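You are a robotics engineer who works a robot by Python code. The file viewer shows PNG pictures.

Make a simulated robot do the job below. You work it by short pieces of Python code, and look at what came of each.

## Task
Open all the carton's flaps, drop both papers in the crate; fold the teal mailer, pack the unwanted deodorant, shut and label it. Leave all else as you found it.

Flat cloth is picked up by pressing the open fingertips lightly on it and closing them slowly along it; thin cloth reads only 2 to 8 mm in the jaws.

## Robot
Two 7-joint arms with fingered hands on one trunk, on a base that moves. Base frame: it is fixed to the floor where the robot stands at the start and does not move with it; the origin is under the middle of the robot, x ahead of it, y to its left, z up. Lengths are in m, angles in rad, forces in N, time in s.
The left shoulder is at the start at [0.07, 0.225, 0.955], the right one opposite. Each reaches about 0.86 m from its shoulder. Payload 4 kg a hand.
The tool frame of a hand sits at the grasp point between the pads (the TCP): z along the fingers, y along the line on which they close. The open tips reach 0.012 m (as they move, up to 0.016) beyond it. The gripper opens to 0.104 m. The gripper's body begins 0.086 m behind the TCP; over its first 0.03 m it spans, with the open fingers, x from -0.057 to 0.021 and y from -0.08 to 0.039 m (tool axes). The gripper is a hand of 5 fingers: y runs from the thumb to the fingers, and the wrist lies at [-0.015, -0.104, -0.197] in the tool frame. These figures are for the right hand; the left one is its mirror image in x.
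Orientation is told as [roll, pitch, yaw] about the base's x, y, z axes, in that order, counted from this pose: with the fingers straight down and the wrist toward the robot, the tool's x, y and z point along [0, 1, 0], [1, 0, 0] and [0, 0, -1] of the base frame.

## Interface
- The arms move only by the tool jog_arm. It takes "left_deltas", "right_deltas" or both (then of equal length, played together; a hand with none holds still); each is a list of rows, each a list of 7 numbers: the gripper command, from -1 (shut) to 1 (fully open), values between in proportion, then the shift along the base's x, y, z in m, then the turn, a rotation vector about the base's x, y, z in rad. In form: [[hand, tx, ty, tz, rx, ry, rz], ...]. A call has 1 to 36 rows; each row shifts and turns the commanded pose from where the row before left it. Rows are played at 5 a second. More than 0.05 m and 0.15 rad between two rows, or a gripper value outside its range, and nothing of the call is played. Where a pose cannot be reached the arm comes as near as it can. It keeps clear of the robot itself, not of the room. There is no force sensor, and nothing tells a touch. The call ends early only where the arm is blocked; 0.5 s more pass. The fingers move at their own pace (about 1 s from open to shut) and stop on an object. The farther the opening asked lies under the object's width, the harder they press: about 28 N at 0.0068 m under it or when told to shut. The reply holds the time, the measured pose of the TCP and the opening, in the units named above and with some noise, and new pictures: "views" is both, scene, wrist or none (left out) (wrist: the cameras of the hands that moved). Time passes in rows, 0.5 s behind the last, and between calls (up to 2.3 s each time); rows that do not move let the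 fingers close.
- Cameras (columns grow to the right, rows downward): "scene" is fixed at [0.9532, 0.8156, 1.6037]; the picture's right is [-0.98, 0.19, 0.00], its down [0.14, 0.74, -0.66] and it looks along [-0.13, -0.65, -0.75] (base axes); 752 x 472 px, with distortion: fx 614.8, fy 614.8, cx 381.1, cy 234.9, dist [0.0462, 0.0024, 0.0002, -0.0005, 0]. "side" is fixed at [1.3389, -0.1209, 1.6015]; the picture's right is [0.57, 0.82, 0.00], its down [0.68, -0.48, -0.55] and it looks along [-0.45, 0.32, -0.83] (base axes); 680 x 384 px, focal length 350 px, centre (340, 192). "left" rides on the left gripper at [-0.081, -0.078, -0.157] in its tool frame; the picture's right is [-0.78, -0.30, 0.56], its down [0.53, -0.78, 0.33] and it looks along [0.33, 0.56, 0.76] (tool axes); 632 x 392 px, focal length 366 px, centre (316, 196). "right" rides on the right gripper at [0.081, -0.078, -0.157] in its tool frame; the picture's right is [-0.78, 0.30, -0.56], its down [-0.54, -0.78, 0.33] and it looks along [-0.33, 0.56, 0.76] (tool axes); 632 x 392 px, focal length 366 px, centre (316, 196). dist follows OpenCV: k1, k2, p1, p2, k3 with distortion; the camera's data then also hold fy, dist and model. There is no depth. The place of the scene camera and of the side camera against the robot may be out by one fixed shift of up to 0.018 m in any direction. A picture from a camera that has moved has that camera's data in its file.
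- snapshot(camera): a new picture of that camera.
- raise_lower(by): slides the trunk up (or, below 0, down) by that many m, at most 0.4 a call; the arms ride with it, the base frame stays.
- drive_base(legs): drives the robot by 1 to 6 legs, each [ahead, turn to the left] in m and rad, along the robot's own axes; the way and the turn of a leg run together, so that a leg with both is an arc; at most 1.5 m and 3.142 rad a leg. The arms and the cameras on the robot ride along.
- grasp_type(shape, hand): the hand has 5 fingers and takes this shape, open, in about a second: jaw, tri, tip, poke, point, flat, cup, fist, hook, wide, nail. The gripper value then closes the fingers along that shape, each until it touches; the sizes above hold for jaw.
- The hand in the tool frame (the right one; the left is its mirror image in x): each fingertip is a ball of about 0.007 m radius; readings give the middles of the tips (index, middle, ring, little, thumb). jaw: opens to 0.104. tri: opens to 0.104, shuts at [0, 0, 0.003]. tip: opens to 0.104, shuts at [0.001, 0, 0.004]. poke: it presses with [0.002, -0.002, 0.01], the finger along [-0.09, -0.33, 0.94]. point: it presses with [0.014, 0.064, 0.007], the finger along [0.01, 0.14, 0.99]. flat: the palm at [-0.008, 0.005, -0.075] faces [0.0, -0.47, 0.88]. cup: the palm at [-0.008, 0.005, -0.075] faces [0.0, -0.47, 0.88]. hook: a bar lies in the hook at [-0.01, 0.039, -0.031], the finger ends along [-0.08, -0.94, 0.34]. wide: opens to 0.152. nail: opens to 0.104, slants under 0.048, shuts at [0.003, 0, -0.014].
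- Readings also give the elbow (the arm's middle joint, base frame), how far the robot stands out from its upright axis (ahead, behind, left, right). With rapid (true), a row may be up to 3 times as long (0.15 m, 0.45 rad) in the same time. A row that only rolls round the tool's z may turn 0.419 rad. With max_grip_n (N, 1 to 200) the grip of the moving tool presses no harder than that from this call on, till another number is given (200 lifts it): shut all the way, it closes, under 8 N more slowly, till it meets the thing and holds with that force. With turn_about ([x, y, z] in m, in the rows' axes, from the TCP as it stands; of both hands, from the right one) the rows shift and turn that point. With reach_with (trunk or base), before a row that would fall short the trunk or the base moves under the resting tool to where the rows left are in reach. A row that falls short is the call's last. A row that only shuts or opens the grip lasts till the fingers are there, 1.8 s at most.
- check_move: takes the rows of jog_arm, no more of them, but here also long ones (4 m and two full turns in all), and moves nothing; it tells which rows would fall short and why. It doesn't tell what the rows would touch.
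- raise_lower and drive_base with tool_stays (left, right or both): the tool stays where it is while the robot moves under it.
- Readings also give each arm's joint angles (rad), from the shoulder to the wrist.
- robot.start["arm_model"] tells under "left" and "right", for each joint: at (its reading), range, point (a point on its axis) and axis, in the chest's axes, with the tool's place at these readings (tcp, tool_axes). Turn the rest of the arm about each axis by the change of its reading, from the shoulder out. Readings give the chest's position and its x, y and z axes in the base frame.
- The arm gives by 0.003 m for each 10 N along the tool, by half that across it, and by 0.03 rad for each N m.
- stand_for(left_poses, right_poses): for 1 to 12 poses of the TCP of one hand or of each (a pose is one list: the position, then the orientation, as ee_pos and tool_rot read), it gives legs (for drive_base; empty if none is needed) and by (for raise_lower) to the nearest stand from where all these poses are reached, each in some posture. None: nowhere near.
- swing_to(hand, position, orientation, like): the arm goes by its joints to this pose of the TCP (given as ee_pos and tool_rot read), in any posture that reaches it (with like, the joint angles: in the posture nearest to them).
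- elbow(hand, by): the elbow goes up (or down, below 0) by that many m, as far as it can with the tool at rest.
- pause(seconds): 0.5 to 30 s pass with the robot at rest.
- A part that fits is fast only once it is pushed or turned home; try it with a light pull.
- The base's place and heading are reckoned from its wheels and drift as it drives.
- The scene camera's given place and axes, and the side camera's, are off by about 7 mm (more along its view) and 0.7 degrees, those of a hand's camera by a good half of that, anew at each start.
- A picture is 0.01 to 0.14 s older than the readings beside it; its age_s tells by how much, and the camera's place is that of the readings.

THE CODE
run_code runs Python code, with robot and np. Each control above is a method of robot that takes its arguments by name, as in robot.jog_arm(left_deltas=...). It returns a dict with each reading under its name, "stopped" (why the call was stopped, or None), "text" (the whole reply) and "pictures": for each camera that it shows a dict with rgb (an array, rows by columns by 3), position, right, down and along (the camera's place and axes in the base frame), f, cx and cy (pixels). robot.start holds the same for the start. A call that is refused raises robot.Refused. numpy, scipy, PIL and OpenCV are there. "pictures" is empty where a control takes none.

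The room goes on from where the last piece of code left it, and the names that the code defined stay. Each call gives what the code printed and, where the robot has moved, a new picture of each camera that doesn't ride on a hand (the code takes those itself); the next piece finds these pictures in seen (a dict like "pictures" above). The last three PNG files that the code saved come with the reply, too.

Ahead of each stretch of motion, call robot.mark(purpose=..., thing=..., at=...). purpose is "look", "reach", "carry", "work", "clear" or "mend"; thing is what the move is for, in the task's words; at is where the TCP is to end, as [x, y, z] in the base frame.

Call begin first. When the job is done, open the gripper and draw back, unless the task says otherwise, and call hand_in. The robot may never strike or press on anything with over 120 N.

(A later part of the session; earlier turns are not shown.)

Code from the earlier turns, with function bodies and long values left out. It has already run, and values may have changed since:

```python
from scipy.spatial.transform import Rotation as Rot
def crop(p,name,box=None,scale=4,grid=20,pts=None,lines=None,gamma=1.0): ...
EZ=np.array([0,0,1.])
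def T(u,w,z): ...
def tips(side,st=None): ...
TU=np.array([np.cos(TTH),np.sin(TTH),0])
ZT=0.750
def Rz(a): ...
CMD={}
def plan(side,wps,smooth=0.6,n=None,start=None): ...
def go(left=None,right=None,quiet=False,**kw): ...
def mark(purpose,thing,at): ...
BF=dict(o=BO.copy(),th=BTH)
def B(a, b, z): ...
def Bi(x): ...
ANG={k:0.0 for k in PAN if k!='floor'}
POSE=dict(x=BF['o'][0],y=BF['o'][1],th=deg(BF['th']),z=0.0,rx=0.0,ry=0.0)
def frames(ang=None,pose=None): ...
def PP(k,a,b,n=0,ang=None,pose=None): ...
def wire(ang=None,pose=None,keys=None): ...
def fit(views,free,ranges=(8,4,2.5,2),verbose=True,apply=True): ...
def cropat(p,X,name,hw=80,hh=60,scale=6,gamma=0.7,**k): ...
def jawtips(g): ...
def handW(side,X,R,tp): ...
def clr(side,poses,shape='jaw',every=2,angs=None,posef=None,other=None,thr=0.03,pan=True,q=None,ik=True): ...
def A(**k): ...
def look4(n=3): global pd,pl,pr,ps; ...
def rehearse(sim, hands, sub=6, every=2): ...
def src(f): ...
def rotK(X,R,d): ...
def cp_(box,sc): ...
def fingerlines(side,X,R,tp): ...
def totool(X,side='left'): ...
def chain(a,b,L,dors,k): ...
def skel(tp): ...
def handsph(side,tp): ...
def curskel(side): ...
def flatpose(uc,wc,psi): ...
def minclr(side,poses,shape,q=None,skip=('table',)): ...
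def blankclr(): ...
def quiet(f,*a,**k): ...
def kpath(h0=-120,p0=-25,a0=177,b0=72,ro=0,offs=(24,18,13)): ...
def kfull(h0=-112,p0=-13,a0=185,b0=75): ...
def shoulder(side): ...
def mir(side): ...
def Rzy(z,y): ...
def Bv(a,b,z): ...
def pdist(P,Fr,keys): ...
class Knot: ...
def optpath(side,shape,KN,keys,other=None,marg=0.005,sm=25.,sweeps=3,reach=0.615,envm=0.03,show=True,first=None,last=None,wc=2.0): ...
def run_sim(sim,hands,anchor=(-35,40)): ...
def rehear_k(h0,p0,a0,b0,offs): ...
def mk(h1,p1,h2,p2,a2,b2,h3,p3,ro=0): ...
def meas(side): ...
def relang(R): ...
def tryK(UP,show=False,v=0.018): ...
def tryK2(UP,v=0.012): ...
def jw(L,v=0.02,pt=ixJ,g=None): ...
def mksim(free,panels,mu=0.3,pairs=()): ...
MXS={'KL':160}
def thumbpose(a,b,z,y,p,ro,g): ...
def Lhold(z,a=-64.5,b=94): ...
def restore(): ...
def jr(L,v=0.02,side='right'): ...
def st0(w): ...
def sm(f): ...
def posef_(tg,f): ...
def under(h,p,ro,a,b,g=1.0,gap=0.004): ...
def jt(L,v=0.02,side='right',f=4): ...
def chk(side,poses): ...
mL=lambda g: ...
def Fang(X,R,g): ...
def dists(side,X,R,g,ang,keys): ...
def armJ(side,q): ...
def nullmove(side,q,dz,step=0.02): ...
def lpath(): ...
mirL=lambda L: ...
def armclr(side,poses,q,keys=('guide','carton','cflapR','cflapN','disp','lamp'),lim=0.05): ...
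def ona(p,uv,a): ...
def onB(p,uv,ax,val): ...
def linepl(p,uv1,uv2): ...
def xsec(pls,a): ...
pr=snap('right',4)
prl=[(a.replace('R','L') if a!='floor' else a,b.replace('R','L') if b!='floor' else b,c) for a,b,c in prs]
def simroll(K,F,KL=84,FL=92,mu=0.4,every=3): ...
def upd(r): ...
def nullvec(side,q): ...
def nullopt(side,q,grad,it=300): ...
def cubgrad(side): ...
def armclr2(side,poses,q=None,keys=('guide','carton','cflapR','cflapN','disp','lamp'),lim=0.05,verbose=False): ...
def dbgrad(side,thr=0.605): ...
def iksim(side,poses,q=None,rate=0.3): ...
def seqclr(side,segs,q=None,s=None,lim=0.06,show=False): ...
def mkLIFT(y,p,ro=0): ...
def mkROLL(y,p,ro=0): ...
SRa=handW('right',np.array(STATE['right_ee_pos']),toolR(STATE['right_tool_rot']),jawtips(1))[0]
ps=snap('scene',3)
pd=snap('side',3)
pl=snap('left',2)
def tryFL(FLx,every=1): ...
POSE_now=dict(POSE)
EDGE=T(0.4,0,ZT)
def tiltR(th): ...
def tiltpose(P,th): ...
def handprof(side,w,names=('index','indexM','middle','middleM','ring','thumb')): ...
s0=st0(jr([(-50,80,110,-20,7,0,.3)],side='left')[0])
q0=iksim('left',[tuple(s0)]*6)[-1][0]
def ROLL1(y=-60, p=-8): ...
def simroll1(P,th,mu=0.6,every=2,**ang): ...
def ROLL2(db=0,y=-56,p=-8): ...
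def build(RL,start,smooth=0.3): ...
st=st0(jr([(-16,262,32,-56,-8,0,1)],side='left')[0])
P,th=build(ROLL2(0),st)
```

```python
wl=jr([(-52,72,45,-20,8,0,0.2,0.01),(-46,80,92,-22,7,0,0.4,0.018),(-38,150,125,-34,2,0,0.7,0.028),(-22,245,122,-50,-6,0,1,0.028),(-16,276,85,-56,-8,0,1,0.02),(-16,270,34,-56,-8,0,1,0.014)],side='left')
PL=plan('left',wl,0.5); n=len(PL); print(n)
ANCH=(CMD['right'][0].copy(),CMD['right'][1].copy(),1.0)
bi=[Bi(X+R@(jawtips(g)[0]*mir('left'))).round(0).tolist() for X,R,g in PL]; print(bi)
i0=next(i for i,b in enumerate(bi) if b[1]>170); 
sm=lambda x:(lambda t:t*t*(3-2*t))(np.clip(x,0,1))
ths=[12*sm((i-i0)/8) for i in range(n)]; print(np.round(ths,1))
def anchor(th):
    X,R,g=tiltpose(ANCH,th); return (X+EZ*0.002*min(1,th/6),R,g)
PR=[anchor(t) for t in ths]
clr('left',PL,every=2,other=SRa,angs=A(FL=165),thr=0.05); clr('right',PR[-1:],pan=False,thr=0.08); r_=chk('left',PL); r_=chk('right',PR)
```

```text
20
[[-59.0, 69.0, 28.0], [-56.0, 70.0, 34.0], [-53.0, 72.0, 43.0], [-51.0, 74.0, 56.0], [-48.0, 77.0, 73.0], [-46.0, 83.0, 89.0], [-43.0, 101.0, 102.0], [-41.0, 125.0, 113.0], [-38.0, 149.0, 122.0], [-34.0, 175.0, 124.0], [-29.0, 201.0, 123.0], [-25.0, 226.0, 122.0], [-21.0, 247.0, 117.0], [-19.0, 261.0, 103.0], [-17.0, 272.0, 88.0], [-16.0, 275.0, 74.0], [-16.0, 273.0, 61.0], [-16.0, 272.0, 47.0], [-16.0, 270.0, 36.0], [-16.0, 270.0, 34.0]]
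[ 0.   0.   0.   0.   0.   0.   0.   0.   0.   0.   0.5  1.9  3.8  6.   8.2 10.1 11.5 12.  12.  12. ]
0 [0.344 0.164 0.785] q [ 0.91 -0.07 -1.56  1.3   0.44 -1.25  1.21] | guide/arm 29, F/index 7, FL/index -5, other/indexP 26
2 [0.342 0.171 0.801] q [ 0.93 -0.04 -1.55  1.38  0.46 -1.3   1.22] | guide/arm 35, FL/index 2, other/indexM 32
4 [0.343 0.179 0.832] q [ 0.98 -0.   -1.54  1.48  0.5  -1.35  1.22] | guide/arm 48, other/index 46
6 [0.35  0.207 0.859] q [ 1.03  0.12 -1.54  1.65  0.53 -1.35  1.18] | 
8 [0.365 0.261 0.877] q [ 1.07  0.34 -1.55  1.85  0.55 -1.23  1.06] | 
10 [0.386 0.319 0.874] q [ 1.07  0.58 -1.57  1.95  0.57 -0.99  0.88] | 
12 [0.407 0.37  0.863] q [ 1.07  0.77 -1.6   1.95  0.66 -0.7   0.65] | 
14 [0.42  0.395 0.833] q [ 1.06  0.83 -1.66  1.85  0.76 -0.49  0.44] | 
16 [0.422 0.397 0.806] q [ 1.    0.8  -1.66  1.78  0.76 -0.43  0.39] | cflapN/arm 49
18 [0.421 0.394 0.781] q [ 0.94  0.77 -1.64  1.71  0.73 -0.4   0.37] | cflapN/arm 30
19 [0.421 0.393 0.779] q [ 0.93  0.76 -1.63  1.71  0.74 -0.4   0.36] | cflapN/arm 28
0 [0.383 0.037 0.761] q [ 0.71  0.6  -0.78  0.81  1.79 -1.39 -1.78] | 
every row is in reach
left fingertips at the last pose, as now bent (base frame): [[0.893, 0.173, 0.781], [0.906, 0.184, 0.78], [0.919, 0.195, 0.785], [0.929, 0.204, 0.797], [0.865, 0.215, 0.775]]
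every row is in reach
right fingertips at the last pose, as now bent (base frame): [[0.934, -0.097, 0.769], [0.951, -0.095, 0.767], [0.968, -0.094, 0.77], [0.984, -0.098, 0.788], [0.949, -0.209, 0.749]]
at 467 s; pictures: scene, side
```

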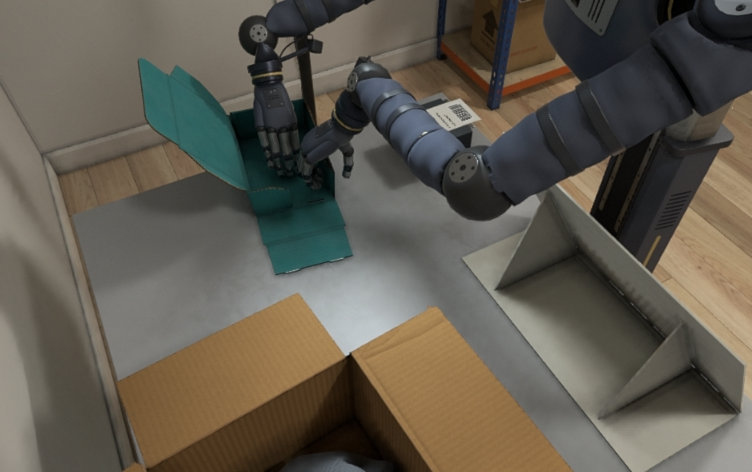

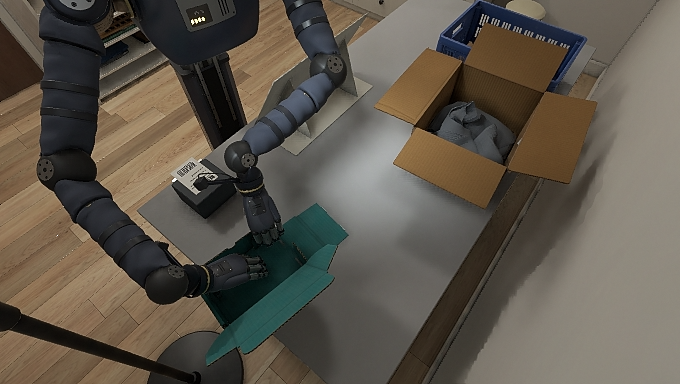

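```python
ths=[14*sm((i-i0+1)/9) for i in range(n)]
PR=[anchor(t) for t in ths]
mark('reach','teal mailer: tip of the left side flap',PL[-1][0])
go(left=PL,right=PR)
look4(3)
for s in ('left','right'): print(s,np.round([Bi(t) for t in tips(s)],1).tolist())
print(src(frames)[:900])
cropat(pd,B(0,120,40),'b.png',90,70,6)
crop(pl,'a.png',None,scale=2,grid=0,gamma=0.6)
cropat(ps,B(0,100,40),'c.png',120,120,4)
```

```text
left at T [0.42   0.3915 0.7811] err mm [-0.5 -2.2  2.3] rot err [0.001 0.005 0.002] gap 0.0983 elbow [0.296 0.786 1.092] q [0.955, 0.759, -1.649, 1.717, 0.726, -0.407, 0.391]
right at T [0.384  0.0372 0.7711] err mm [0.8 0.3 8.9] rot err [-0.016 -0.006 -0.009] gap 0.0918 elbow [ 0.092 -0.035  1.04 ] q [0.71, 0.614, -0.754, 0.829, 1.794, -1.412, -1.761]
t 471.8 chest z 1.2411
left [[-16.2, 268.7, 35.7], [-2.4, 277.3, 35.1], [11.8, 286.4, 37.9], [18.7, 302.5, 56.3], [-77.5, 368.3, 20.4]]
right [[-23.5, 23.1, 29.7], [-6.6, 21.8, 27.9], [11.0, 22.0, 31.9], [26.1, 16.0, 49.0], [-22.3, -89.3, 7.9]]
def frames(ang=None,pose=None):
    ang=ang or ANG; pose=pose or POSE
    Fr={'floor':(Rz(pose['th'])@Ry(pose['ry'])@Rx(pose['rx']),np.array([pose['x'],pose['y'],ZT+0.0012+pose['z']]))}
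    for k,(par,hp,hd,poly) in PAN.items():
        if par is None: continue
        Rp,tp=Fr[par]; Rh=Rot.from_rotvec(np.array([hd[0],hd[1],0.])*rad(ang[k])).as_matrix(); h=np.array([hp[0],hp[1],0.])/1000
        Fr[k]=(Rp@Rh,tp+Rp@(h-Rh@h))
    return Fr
at 473 s; pictures: scene, side, b.png, a.png, c.png
```

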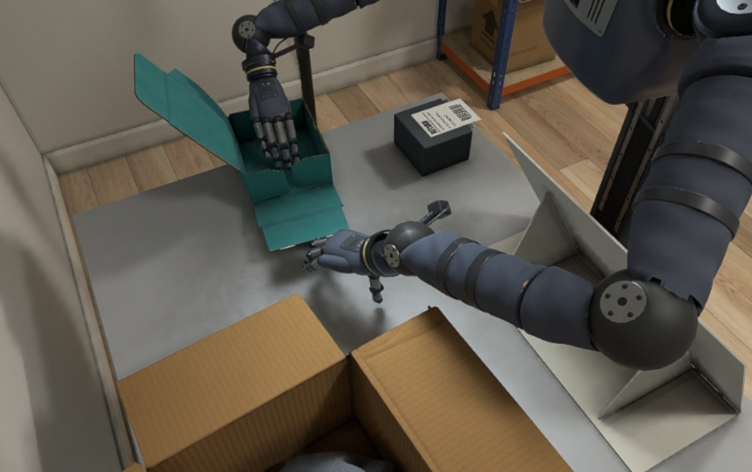

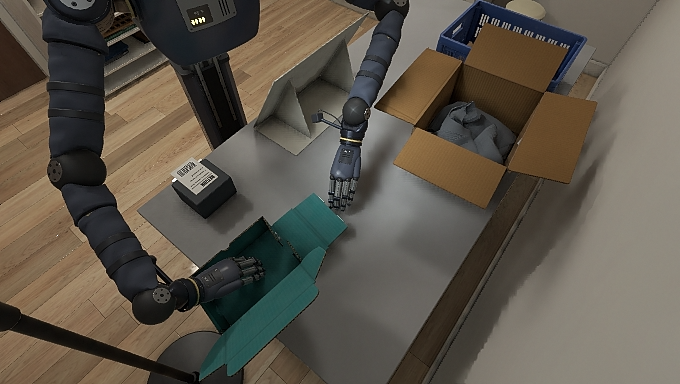

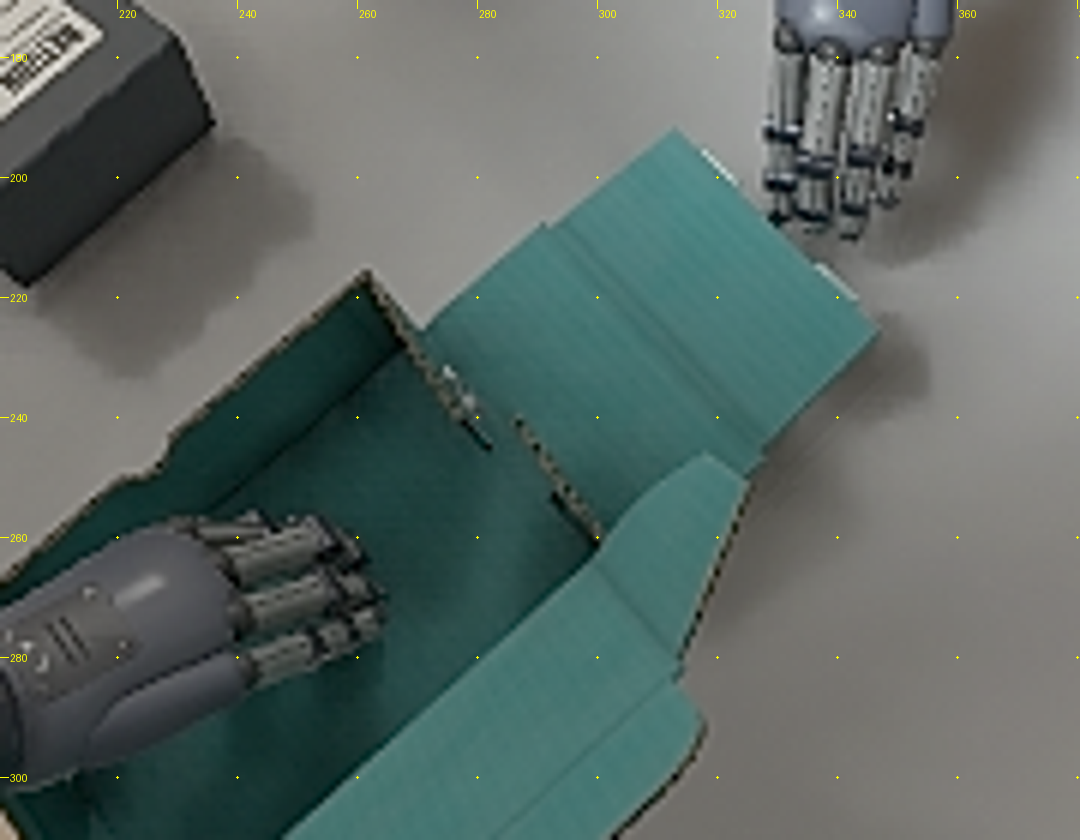

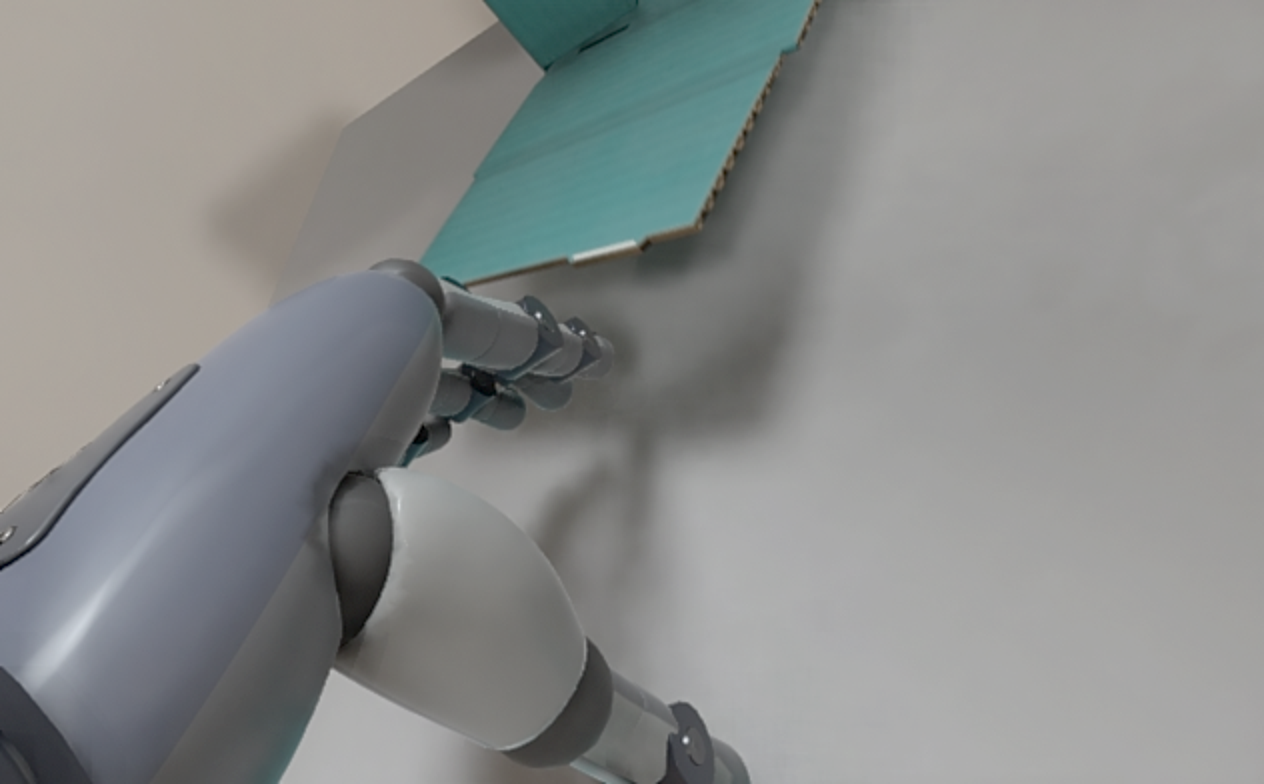

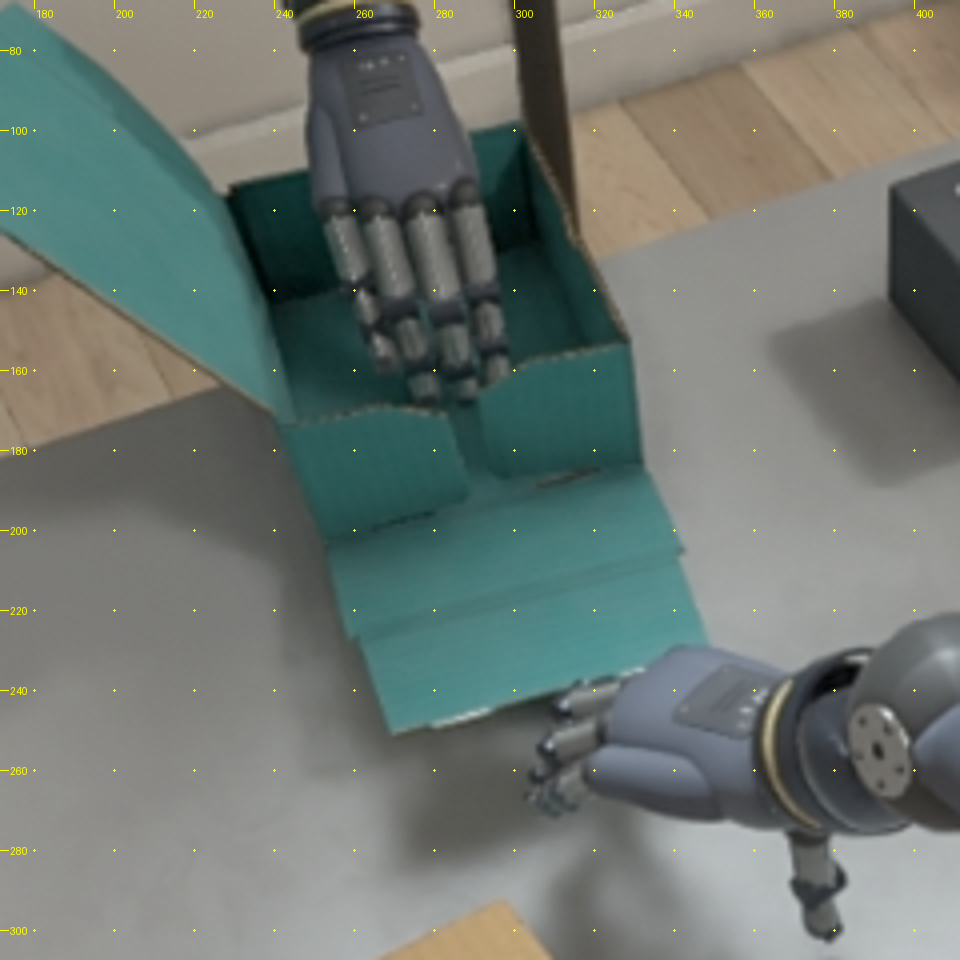

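```python
FLAT=dict(POSE_now)
def tiltedPOSE(th,base=None):
    b=base or FLAT; Rm=tiltR(th)@Rz(b['th']); t=EDGE+tiltR(th)@(np.array([b['x'],b['y'],ZT+0.0012])-EDGE)
    yaw,pit,rol=Rot.from_matrix(Rm).as_euler('ZYX',degrees=True); return dict(x=t[0],y=t[1],z=t[2]-ZT-0.0012,th=yaw,ry=pit,rx=rol)
POSE.update(tiltedPOSE(11)); ANG.update(FL=100,F=87,KL=84)
a_,p_=fit([ps,pd,pl],['x','y','z','th','rx','ry','K','F','lid','L1'],ranges=(6,3,2.5,2),apply=False)
POSE.update(POSE_now)
for uvs in (0,):
    print('tip',[Bi(PP('L3',a,257,0,a_,p_)).round(1).tolist() for a in (-68,-10,68)],'hinge',Bi(PP('floor',0,116,0,a_,p_)).round(1))
a1=dict(a_); a2=dict(a_); a1['FL']=96; a2['FL']=104; a1['KL']=82; a2['KL']=88
cropat(pd,PP('floor',0,113,0,a_,p_),'b.png',32,32,15,lines=wire(a1,p_,keys=['FL','KL'])+wire(a2,p_,keys=['FL','KL']))
cropat(ps,PP('floor',0,113,0,a_,p_),'c.png',60,45,9,lines=wire(a1,p_,keys=['FL','KL'])+wire(a2,p_,keys=['FL','KL']))
crop(pr,'a.png',(250,0,632,230),scale=3,grid=0,gamma=0.6,lines=wire(a1,p_,keys=['FL','KL','F'])+wire(a2,p_,keys=['FL','KL']))
```

```text
n {'floor': 8, 'F': 88, 'K': 23, 'FL': 13, 'FR': 1, 'KL': 15, 'L1': 52, 'R1': 27, 'R2': 26, 'L3': 107, 'R3': 2, 'lid': 30, 'DL': 51, 'DR': 61, 'tuck': 84} med res 0.34
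{'x': 0.9637, 'y': -0.1187, 'z': 0.011, 'th': 6.9, 'rx': 10.6, 'ry': 1.2, 'K': 84.8, 'F': 89.3, 'lid': -31.8, 'L1': 1.2} centre T [0.409  0.0662 0.    ]
tip [[-67.0, 249.6, 63.8], [-9.0, 249.7, 62.6], [69.0, 249.8, 60.9]] hinge [  0.6 111.6  33.5]
at 473 s; pictures: b.png, c.png, a.png
```

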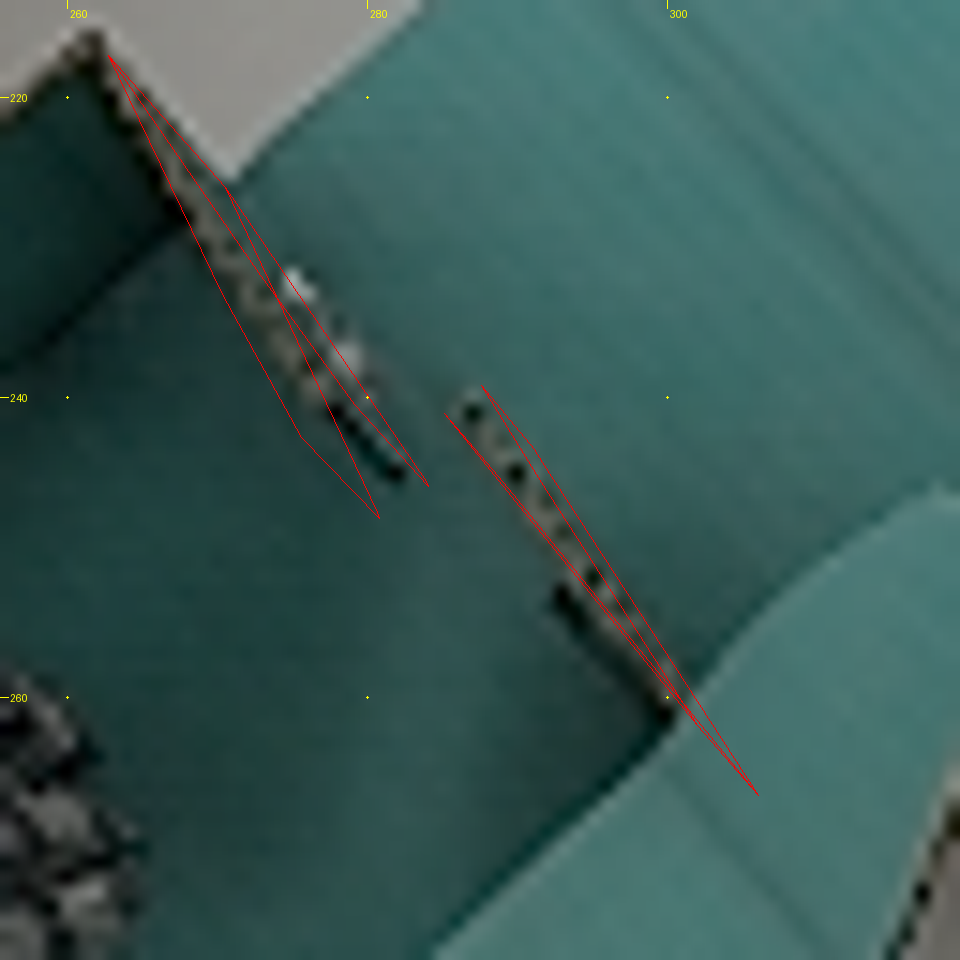

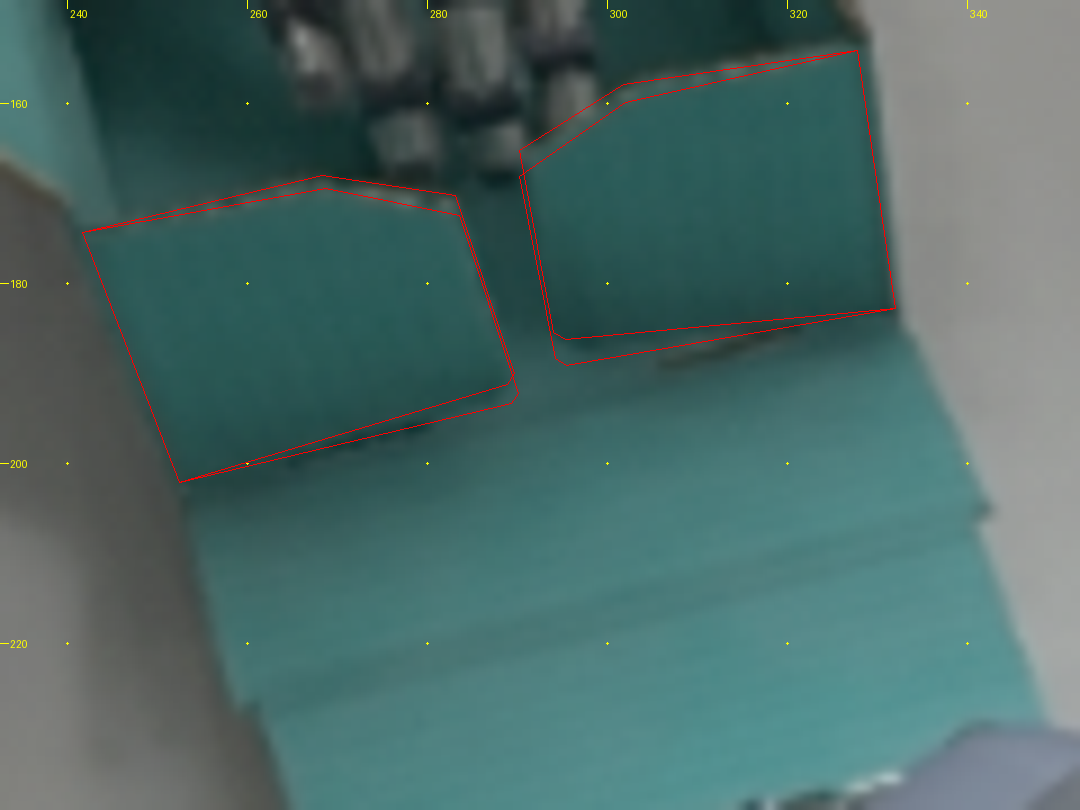

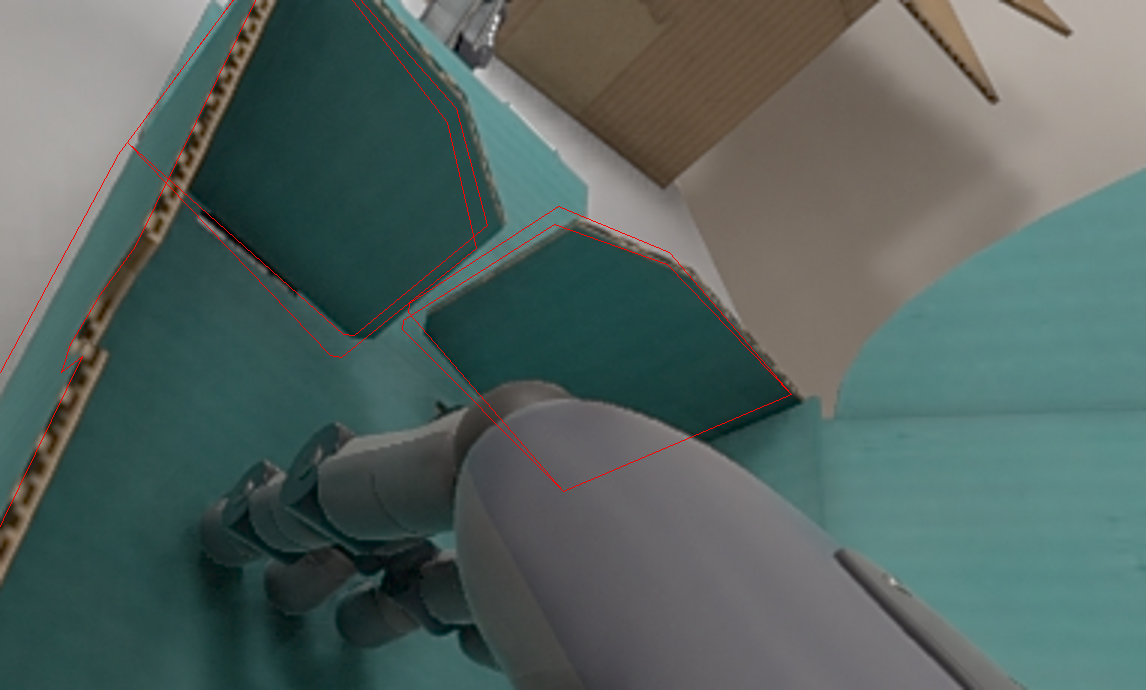

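```python
ANG.update(FL=100,KL=85,F=88.5,K=84.8,lid=-31.5)
def ROLL3(db=0,y=-56,p=-8):
    return [((-16,256+db,32,y,p,0,1,0.005),10.7),((-16,247+db,35,y,p,0,1,0.0022),6.5),((-16,234+db,43,y,p,0,1,0.003),3),((-16,217+db,58,y,p-2,0,1,0.005),0),
            ((-16,189,86,y,p-6,0,.9,0.011),0),((-16,160,106,y-2,p-10,0,.8,0.013),0),((-17,130,115,y-6,-21,0,.65,0.013),0),((-18,98,112,y-10,-21,0,.45,0.013),0),
            ((-18,72,92,-74,-19,0,.2,0.013),0),((-18,65,70,-80,-15,0,.05,0.012),0),((-18,68,50,-85,-9,0,-.1,0.012),0),((-18,82,31,-88,-4,0,-.43,0.010),0),((-18,96,23,-90,0,0,-.73,0.008),0)]
P,th=build(ROLL3(),CMD['left']); print(len(P),th.round(1))
OFF=np.array([-0.0003,-0.002,0.002])
Pr=[(X+OFF,R,g) for X,R,g in P]
for mu,FLa,Fa in ((0.7,101,88),(0.5,104,86)):
    res=simroll1(Pr,th,mu,every=3,FL=FLa,KL=85,F=Fa,K=84.5)
SRa=handW('right',ANCH[0]+EZ*0.011,ANCH[1],jawtips(1))[0]
clr('left',P,every=3,other=SRa,pan=False,thr=0.045); r_=chk('left',P)
```

```text
40 [10.7 10.7 10.7 10.2  9.2  8.3  7.3  6.4  5.7  5.   4.4  3.7  3.   2.4  1.7  1.1  0.4  0.   0.   0.   0.   0.   0.   0.   0.   0.   0.   0.   0.   0.   0.
  0.   0.   0.   0.   0.   0.   0.   0.   0. ]
0 L1 0 L2 0 L3 0 KL 85 FL 101 K 85 F 88 | F [0 0 0] 
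3 L1 -1 L2 3 L3 3 KL 85 FL 101 K 85 F 88 | F [  0 -17  -1] L3/LindexM 7, L3/LmiddleM 10
6 L1 -3 L2 12 L3 15 KL 85 FL 101 K 85 F 88 | F [  0 -11  -3] L3/LindexM 2, L3/LmiddleM 9
9 L1 2 L2 15 L3 20 KL 85 FL 101 K 85 F 88 | F [ 0 -6 -2] L3/LmiddleM 6
12 L1 10 L2 17 L3 20 KL 85 FL 101 K 85 F 88 | F [ 0 -3  0] L3/LmiddleM 3
15 L1 23 L2 16 L3 17 KL 85 FL 101 K 85 F 88 | F [ 0 -2  0] L3/LmiddleM 2
18 L1 38 L2 12 L3 14 KL 85 FL 101 K 85 F 88 | F [ 0 -1  1] L3/LmiddleM 1
21 L1 50 L2 12 L3 13 KL 85 FL 101 K 85 F 88 | F [ 0 -1  1] L3/LmiddleM 1
24 L1 68 L2 11 L3 12 KL 86 FL 101 K 85 F 88 | F [ 0 -2  1] L3/Lindex 2
27 L1 83 L2 13 L3 14 KL 88 FL 101 K 85 F 88 | F [-1 -2 -1] L3/Lindex 2
30 L1 93 L2 26 L3 19 KL 97 FL 103 K 85 F 88 | F [ 0 -4 -2] L3/Lindex 4, FL/L1 1, KL/L1 2
33 L1 93 L2 62 L3 26 KL 96 FL 102 K 85 F 88 | F [ 0 -2 -4] L3/Lindex 1, L3/Lmiddle 3, KL/L1 2
36 L1 87 L2 77 L3 57 KL 89 FL 95 K 85 F 89 | F [ 0 -1 -5] L1/Lthumb 2, L3/Lindex 0, L3/Lmiddle 4, FL/L3 1
39 L1 88 L2 92 L3 77 KL 89 FL 91 K 85 F 90 | F [  2  -4 -12] L1/Lthumb 12, L3/Lindex 5, L3/Lmiddle 5, FL/L3 1, L3/floor 4
rest {'L1': 45, 'L2': 44, 'L3': 36, 'KL': 85, 'FL': 101, 'K': 84, 'F': 88}
0 L1 0 L2 0 L3 0 KL 85 FL 104 K 85 F 86 | F [0 0 0] 
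3 L1 -1 L2 2 L3 2 KL 85 FL 104 K 85 F 86 | F [ -1 -17  -1] L3/LindexM 7, L3/LmiddleM 10
6 L1 4 L2 9 L3 8 KL 85 FL 104 K 85 F 86 | F [  0 -10  -2] L3/LmiddleM 10
9 L1 11 L2 13 L3 10 KL 85 FL 104 K 85 F 86 | F [ 0 -6 -1] L3/LmiddleP 1, L3/LmiddleM 5
12 L1 19 L2 15 L3 9 KL 85 FL 104 K 85 F 86 | F [ 0 -4 -1] L3/LmiddleP 1, L3/LmiddleM 3
15 L1 32 L2 11 L3 6 KL 85 FL 104 K 85 F 86 | F [ 0 -1  0] L3/LmiddleP 1, L3/LmiddleM 1
18 L1 42 L2 11 L3 6 KL 85 FL 104 K 85 F 86 | F [ 0 -1  1] L3/LmiddleM 1
21 L1 54 L2 11 L3 6 KL 85 FL 104 K 85 F 86 | F [ 0 -1  1] L3/LmiddleM 1
24 L1 70 L2 10 L3 5 KL 86 FL 104 K 85 F 86 | F [ 0 -2  1] L3/Lindex 2
27 L1 87 L2 11 L3 6 KL 89 FL 104 K 85 F 86 | F [ 0 -2  0] L3/Lindex 2
30 L1 93 L2 33 L3 10 KL 98 FL 106 K 85 F 86 | F [ 0 -4 -2] L3/Lindex 4, FL/L1 0, KL/L1 3
33 L1 92 L2 64 L3 26 KL 93 FL 104 K 85 F 86 | F [ 0 -2 -4] L3/Lindex 1, L3/Lmiddle 3, KL/L1 1
36 L1 86 L2 74 L3 61 KL 89 FL 94 K 85 F 89 | F [ 0 -1 -5] L1/Lthumb 3, L3/Lindex 0, L3/Lmiddle 4, FL/L3 1
39 L1 89 L2 89 L3 79 KL 89 FL 91 K 85 F 89 | F [ 1 -5 -8] L1/Lthumb 11, L3/Lindex 3, L3/Lmiddle 4, FL/L3 1, L3/floor 2
rest {'L1': 45, 'L2': 43, 'L3': 37, 'KL': 85, 'FL': 104, 'K': 84, 'F': 86}
0 [0.421 0.392 0.778] q [ 0.94  0.76 -1.64  1.71  0.72 -0.4   0.38] | cflapN/arm 29
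3 [0.419 0.379 0.777] q [ 0.91  0.72 -1.6   1.7   0.71 -0.43  0.38] | cflapN/arm 32
6 [0.417 0.373 0.779] q [ 0.9   0.71 -1.58  1.7   0.7  -0.45  0.38] | cflapN/arm 36
9 [0.416 0.365 0.783] q [ 0.9   0.7  -1.57  1.7   0.7  -0.48  0.38] | cflapN/arm 41
12 [0.415 0.358 0.788] q [ 0.9   0.68 -1.55  1.71  0.69 -0.5   0.39] | 
15 [0.413 0.347 0.796] q [ 0.89  0.67 -1.53  1.73  0.66 -0.51  0.42] | 
18 [0.411 0.33  0.81 ] q [ 0.88  0.65 -1.5   1.75  0.62 -0.53  0.45] | 
21 [0.408 0.305 0.828] q [ 0.86  0.62 -1.46  1.76  0.56 -0.53  0.48] | guide/arm 43
24 [0.406 0.272 0.844] q [ 0.87  0.56 -1.45  1.74  0.56 -0.49  0.47] | guide/arm 43
27 [0.405 0.235 0.85 ] q [ 0.94  0.48 -1.51  1.65  0.64 -0.41  0.41] | 
30 [0.404 0.199 0.843] q [ 1.07  0.36 -1.67  1.5   0.86 -0.29  0.28] | 
33 [0.407 0.174 0.821] q [ 1.5   0.01 -2.41  1.27  1.3   0.2   0.42] | other/index 29
36 [0.413 0.17  0.793] q [ 1.48 -0.15 -2.53  1.02  0.45  0.33  1.31] | other/middleM 11
39 [0.416 0.179 0.777] q [ 1.42 -0.16 -2.45  0.9  -0.16  0.42  1.78] | other/middleP 16
every row is in reach
left fingertips at the last pose, as now bent (base frame): [[0.939, -0.069, 0.776], [0.956, -0.068, 0.775], [0.973, -0.067, 0.778], [0.987, -0.061, 0.797], [0.931, 0.048, 0.777]]
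at 475 s; pictures: scene, side
```

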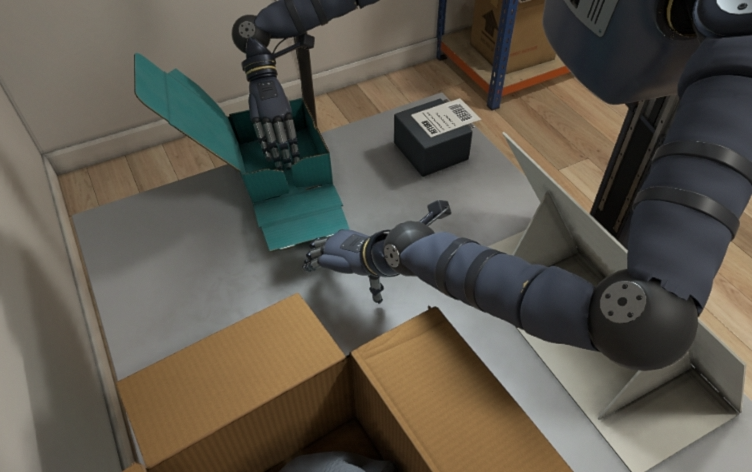

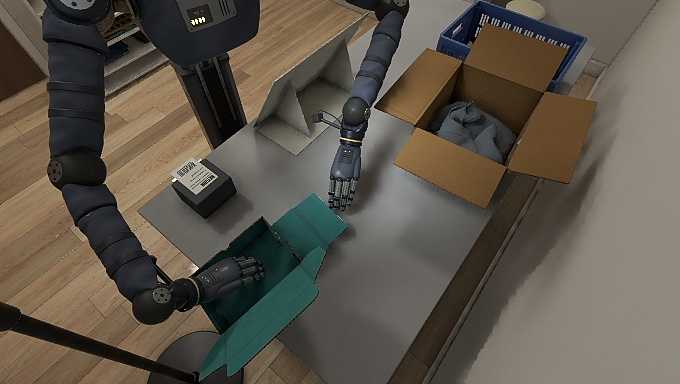

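```python
def ROLL4(db=0,y=-56,p=-8):
    return [((-16,258.5+db,32,y,p,0,1,0.005),10.7),((-16,249+db,35,y,p,0,1,0.0022),6.5),((-16,235+db,43,y,p,0,1,0.003),3),((-16,218+db,58,y,p-1,0,1,0.005),0),
            ((-16,189,86,y,p-3,0,.9,0.011),0),((-16,160,106,y-2,-12,0,.8,0.013),0),((-17,130,115,y-6,-12,0,.65,0.013),0),((-18,98,112,y-10,-10,0,.45,0.013),0),
            ((-18,73,92,-72,-8,0,.2,0.013),0),((-18,66,70,-78,-6,0,.05,0.012),0),((-18,70,50,-84,-3,0,-.1,0.012),0),((-18,85,32,-89,0,0,-.43,0.010),0),((-18,102,22,-93,2,0,-.82,0.008),0)]
P,th=build(ROLL4(),CMD['left']); print(len(P))
Pr=[(X+OFF,R,g) for X,R,g in P]
res=simroll1(Pr,th,0.65,every=2,FL=101,KL=85,F=88,K=84.5)
clr('left',P[20:],every=2,other=SRa,pan=False,thr=0.04,q=iksim('left',P[:20])[-1][0])
```

```text
40
0 L1 0 L2 0 L3 0 KL 85 FL 101 K 85 F 88 | F [0 0 0] 
2 L1 0 L2 0 L3 0 KL 85 FL 101 K 85 F 88 | F [0 0 0] 
4 L1 -1 L2 6 L3 6 KL 85 FL 101 K 85 F 88 | F [ -2 -14  -1] L3/LindexM 5, L3/LmiddleM 9
6 L1 -0 L2 12 L3 12 KL 85 FL 101 K 85 F 88 | F [  0 -11  -2] L3/LindexM 3, L3/LmiddleM 9
8 L1 2 L2 15 L3 16 KL 85 FL 101 K 85 F 88 | F [ 0 -8 -2] L3/LmiddleM 8
10 L1 6 L2 18 L3 16 KL 85 FL 101 K 85 F 88 | F [ 0 -5 -1] L3/LmiddleM 5
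12 L1 11 L2 20 L3 16 KL 85 FL 101 K 85 F 88 | F [ 0 -3  0] L3/LmiddleM 3
14 L1 19 L2 19 L3 15 KL 85 FL 101 K 85 F 88 | F [ 0 -3  0] L3/LmiddleM 3
16 L1 29 L2 16 L3 12 KL 85 FL 101 K 85 F 88 | F [ 0 -2  0] L3/LmiddleM 2
18 L1 38 L2 15 L3 11 KL 85 FL 101 K 85 F 88 | F [ 0 -1  1] L3/LmiddleM 1
20 L1 46 L2 15 L3 11 KL 85 FL 101 K 85 F 88 | F [ 0 -1  1] L3/LmiddleM 1
22 L1 58 L2 14 L3 10 KL 85 FL 101 K 85 F 88 | F [ 0 -1  1] L3/LindexM 1, L3/Lindex 1
24 L1 69 L2 13 L3 10 KL 86 FL 101 K 85 F 88 | F [ 0 -2  1] L3/Lindex 2
26 L1 80 L2 14 L3 10 KL 88 FL 101 K 85 F 88 | F [ 0 -2  0] L3/Lindex 2
28 L1 91 L2 15 L3 11 KL 90 FL 101 K 85 F 88 | F [ 0 -2  0] L3/Lindex 2
30 L1 93 L2 32 L3 17 KL 98 FL 104 K 85 F 88 | F [ 0 -4 -2] L3/Lindex 4, FL/L1 1, KL/L1 2
32 L1 93 L2 55 L3 23 KL 97 FL 103 K 85 F 88 | F [ 0 -3 -4] L3/Lindex 3, L3/Lmiddle 2, FL/L1 0, KL/L1 2
34 L1 91 L2 71 L3 38 KL 90 FL 101 K 85 F 88 | F [ 0 -1 -5] L3/Lmiddle 5, KL/L1 1
36 L1 86 L2 75 L3 65 KL 88 FL 92 K 85 F 89 | F [ 0  2 -4] L3/Lindex 1, L3/Lmiddle 4, KL/L1 1, FL/L3 2, KL/L3 3
38 L1 88 L2 87 L3 83 KL 89 FL 89 K 85 F 89 | F [ 1  1 -5] L1/Lthumb 3, L3/Lindex 4, L3/Lmiddle 2, KL/L1 0, FL/L3 2, KL/L3 2
39 L1 88 L2 88 L3 85 KL 89 FL 89 K 85 F 89 | F [  2  10 -17] L1/Lthumb 8, L3/Lindex 13, L3/Lmiddle 8, FL/L1 0, KL/L1 1, FL/L3 3, KL/L3 4, L3/floor 14
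rest {'L1': 45, 'L2': 42, 'L3': 40, 'KL': 85, 'FL': 101, 'K': 84, 'F': 88}
0 [0.409 0.313 0.826] q [ 0.91  0.61 -1.49  1.77  0.63 -0.59  0.47] | 
2 [0.407 0.293 0.84 ] q [ 0.93  0.57 -1.49  1.76  0.65 -0.61  0.47] | 
4 [0.406 0.27  0.851] q [ 0.97  0.52 -1.5   1.73  0.69 -0.62  0.44] | 
6 [0.405 0.246 0.858] q [ 1.02  0.45 -1.53  1.68  0.78 -0.61  0.38] | 
8 [0.403 0.221 0.858] q [ 1.07  0.37 -1.57  1.59  0.87 -0.6   0.3 ] | 
10 [0.404 0.198 0.849] q [ 1.11  0.29 -1.61  1.47  1.02 -0.58  0.16] | 
12 [0.405 0.179 0.834] q [ 1.12  0.2  -1.63  1.33  1.22 -0.56 -0.08] | other/index 37
14 [0.409 0.171 0.813] q [ 1.1   0.12 -1.62  1.16  1.45 -0.6  -0.41] | other/middleM 17
16 [0.413 0.173 0.794] q [ 1.07  0.05 -1.58  1.    1.58 -0.71 -0.69] | other/middleM 12
18 [0.417 0.18  0.779] q [ 1.06 -0.01 -1.56  0.88  1.64 -0.79 -0.86] | other/middleP 16
19 [0.417 0.182 0.776] q [ 1.06 -0.01 -1.56  0.86  1.65 -0.81 -0.9 ] | other/middleP 19
at 475 s; pictures: none, as the robot has not moved
```

```python
cmdt=np.where(th>0,th+3.3,0.0); k0=int(np.argmax(th<=0))
for j,v in enumerate((2.8,2.0,1.2,0.5)): cmdt[k0+j]=v
print(cmdt.round(1))
PRall=[anchor(t) for t in cmdt]; n1=26
mark('work','teal mailer: raise the left side flap',P[n1-1][0])
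go(left=P[:n1],right=PRall[:n1])
look4(3)
for s in ('left','right'): print(s,np.round([Bi(t) for t in tips(s)],1).tolist())
POSE.update(POSE_now); ANG.update(L1=76,L2=14,L3=10)
a_,p_=fit([ps,pd],['x','y','th','K','F','L1','L3'],ranges=(8,4,2.5,2),apply=False)
cropat(pd,B(0,100,60),'b.png',70,60,7,lines=wire(a_,p_,keys=['L1','L3','F']))
crop(pr,'a.png',None,scale=2,grid=0,gamma=0.6)
cropat(ps,B(0,80,60),'c.png',100,100,5,lines=wire(a_,p_,keys=['L1','L3','F']))
```

```text
[14.  14.  14.  13.  12.1 11.2 10.2  9.5  8.8  8.2  7.5  6.9  6.2  5.6  4.9  4.2  3.6  2.8  2.   1.2  0.5  0.   0.   0.   0.   0.   0.   0.   0.   0.   0.
  0.   0.   0.   0.   0.   0.   0.   0.   0. ]
left at T [0.4033 0.2565 0.8573] err mm [-1.5 -2.1  2.5] rot err [ 0.001 -0.002  0.002] gap 0.0892 elbow [0.333 0.695 1.093] q [1.059, 0.487, -1.592, 1.712, 0.707, -0.583, 0.496]
right at T [0.3832 0.0395 0.7626] err mm [-0.3  1.  11.6] rot err [ 0.043 -0.01  -0.004] gap 0.0922 elbow [ 0.081 -0.042  1.042] q [0.675, 0.667, -0.813, 1.051, 1.637, -1.272, -1.6]
t 481.6 chest z 1.2413
left [[-17.8, 135.8, 114.5], [-2.8, 144.6, 114.2], [11.6, 153.2, 117.6], [23.2, 163.4, 134.2], [-62.9, 227.8, 94.0]]
right [[-25.0, 25.9, 10.2], [-8.1, 27.2, 9.8], [9.3, 25.4, 14.3], [23.5, 22.7, 33.0], [-23.4, -89.8, 10.0]]
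n {'floor': 30, 'F': 64, 'K': 15, 'FL': 11, 'FR': 2, 'KL': 10, 'L1': 48, 'R1': 32, 'R2': 27, 'L3': 46, 'lid': 7, 'DL': 58, 'DR': 61, 'tuck': 83, 'L2': 2} med res 0.24
{'x': 0.9641, 'y': -0.1177, 'th': 6.5, 'K': 85.3, 'F': 89.0, 'L1': 80.0, 'L3': -1.9} centre T [0.4096 0.067  0.    ]
at 483 s; pictures: scene, side, b.png, a.png, c.png
```

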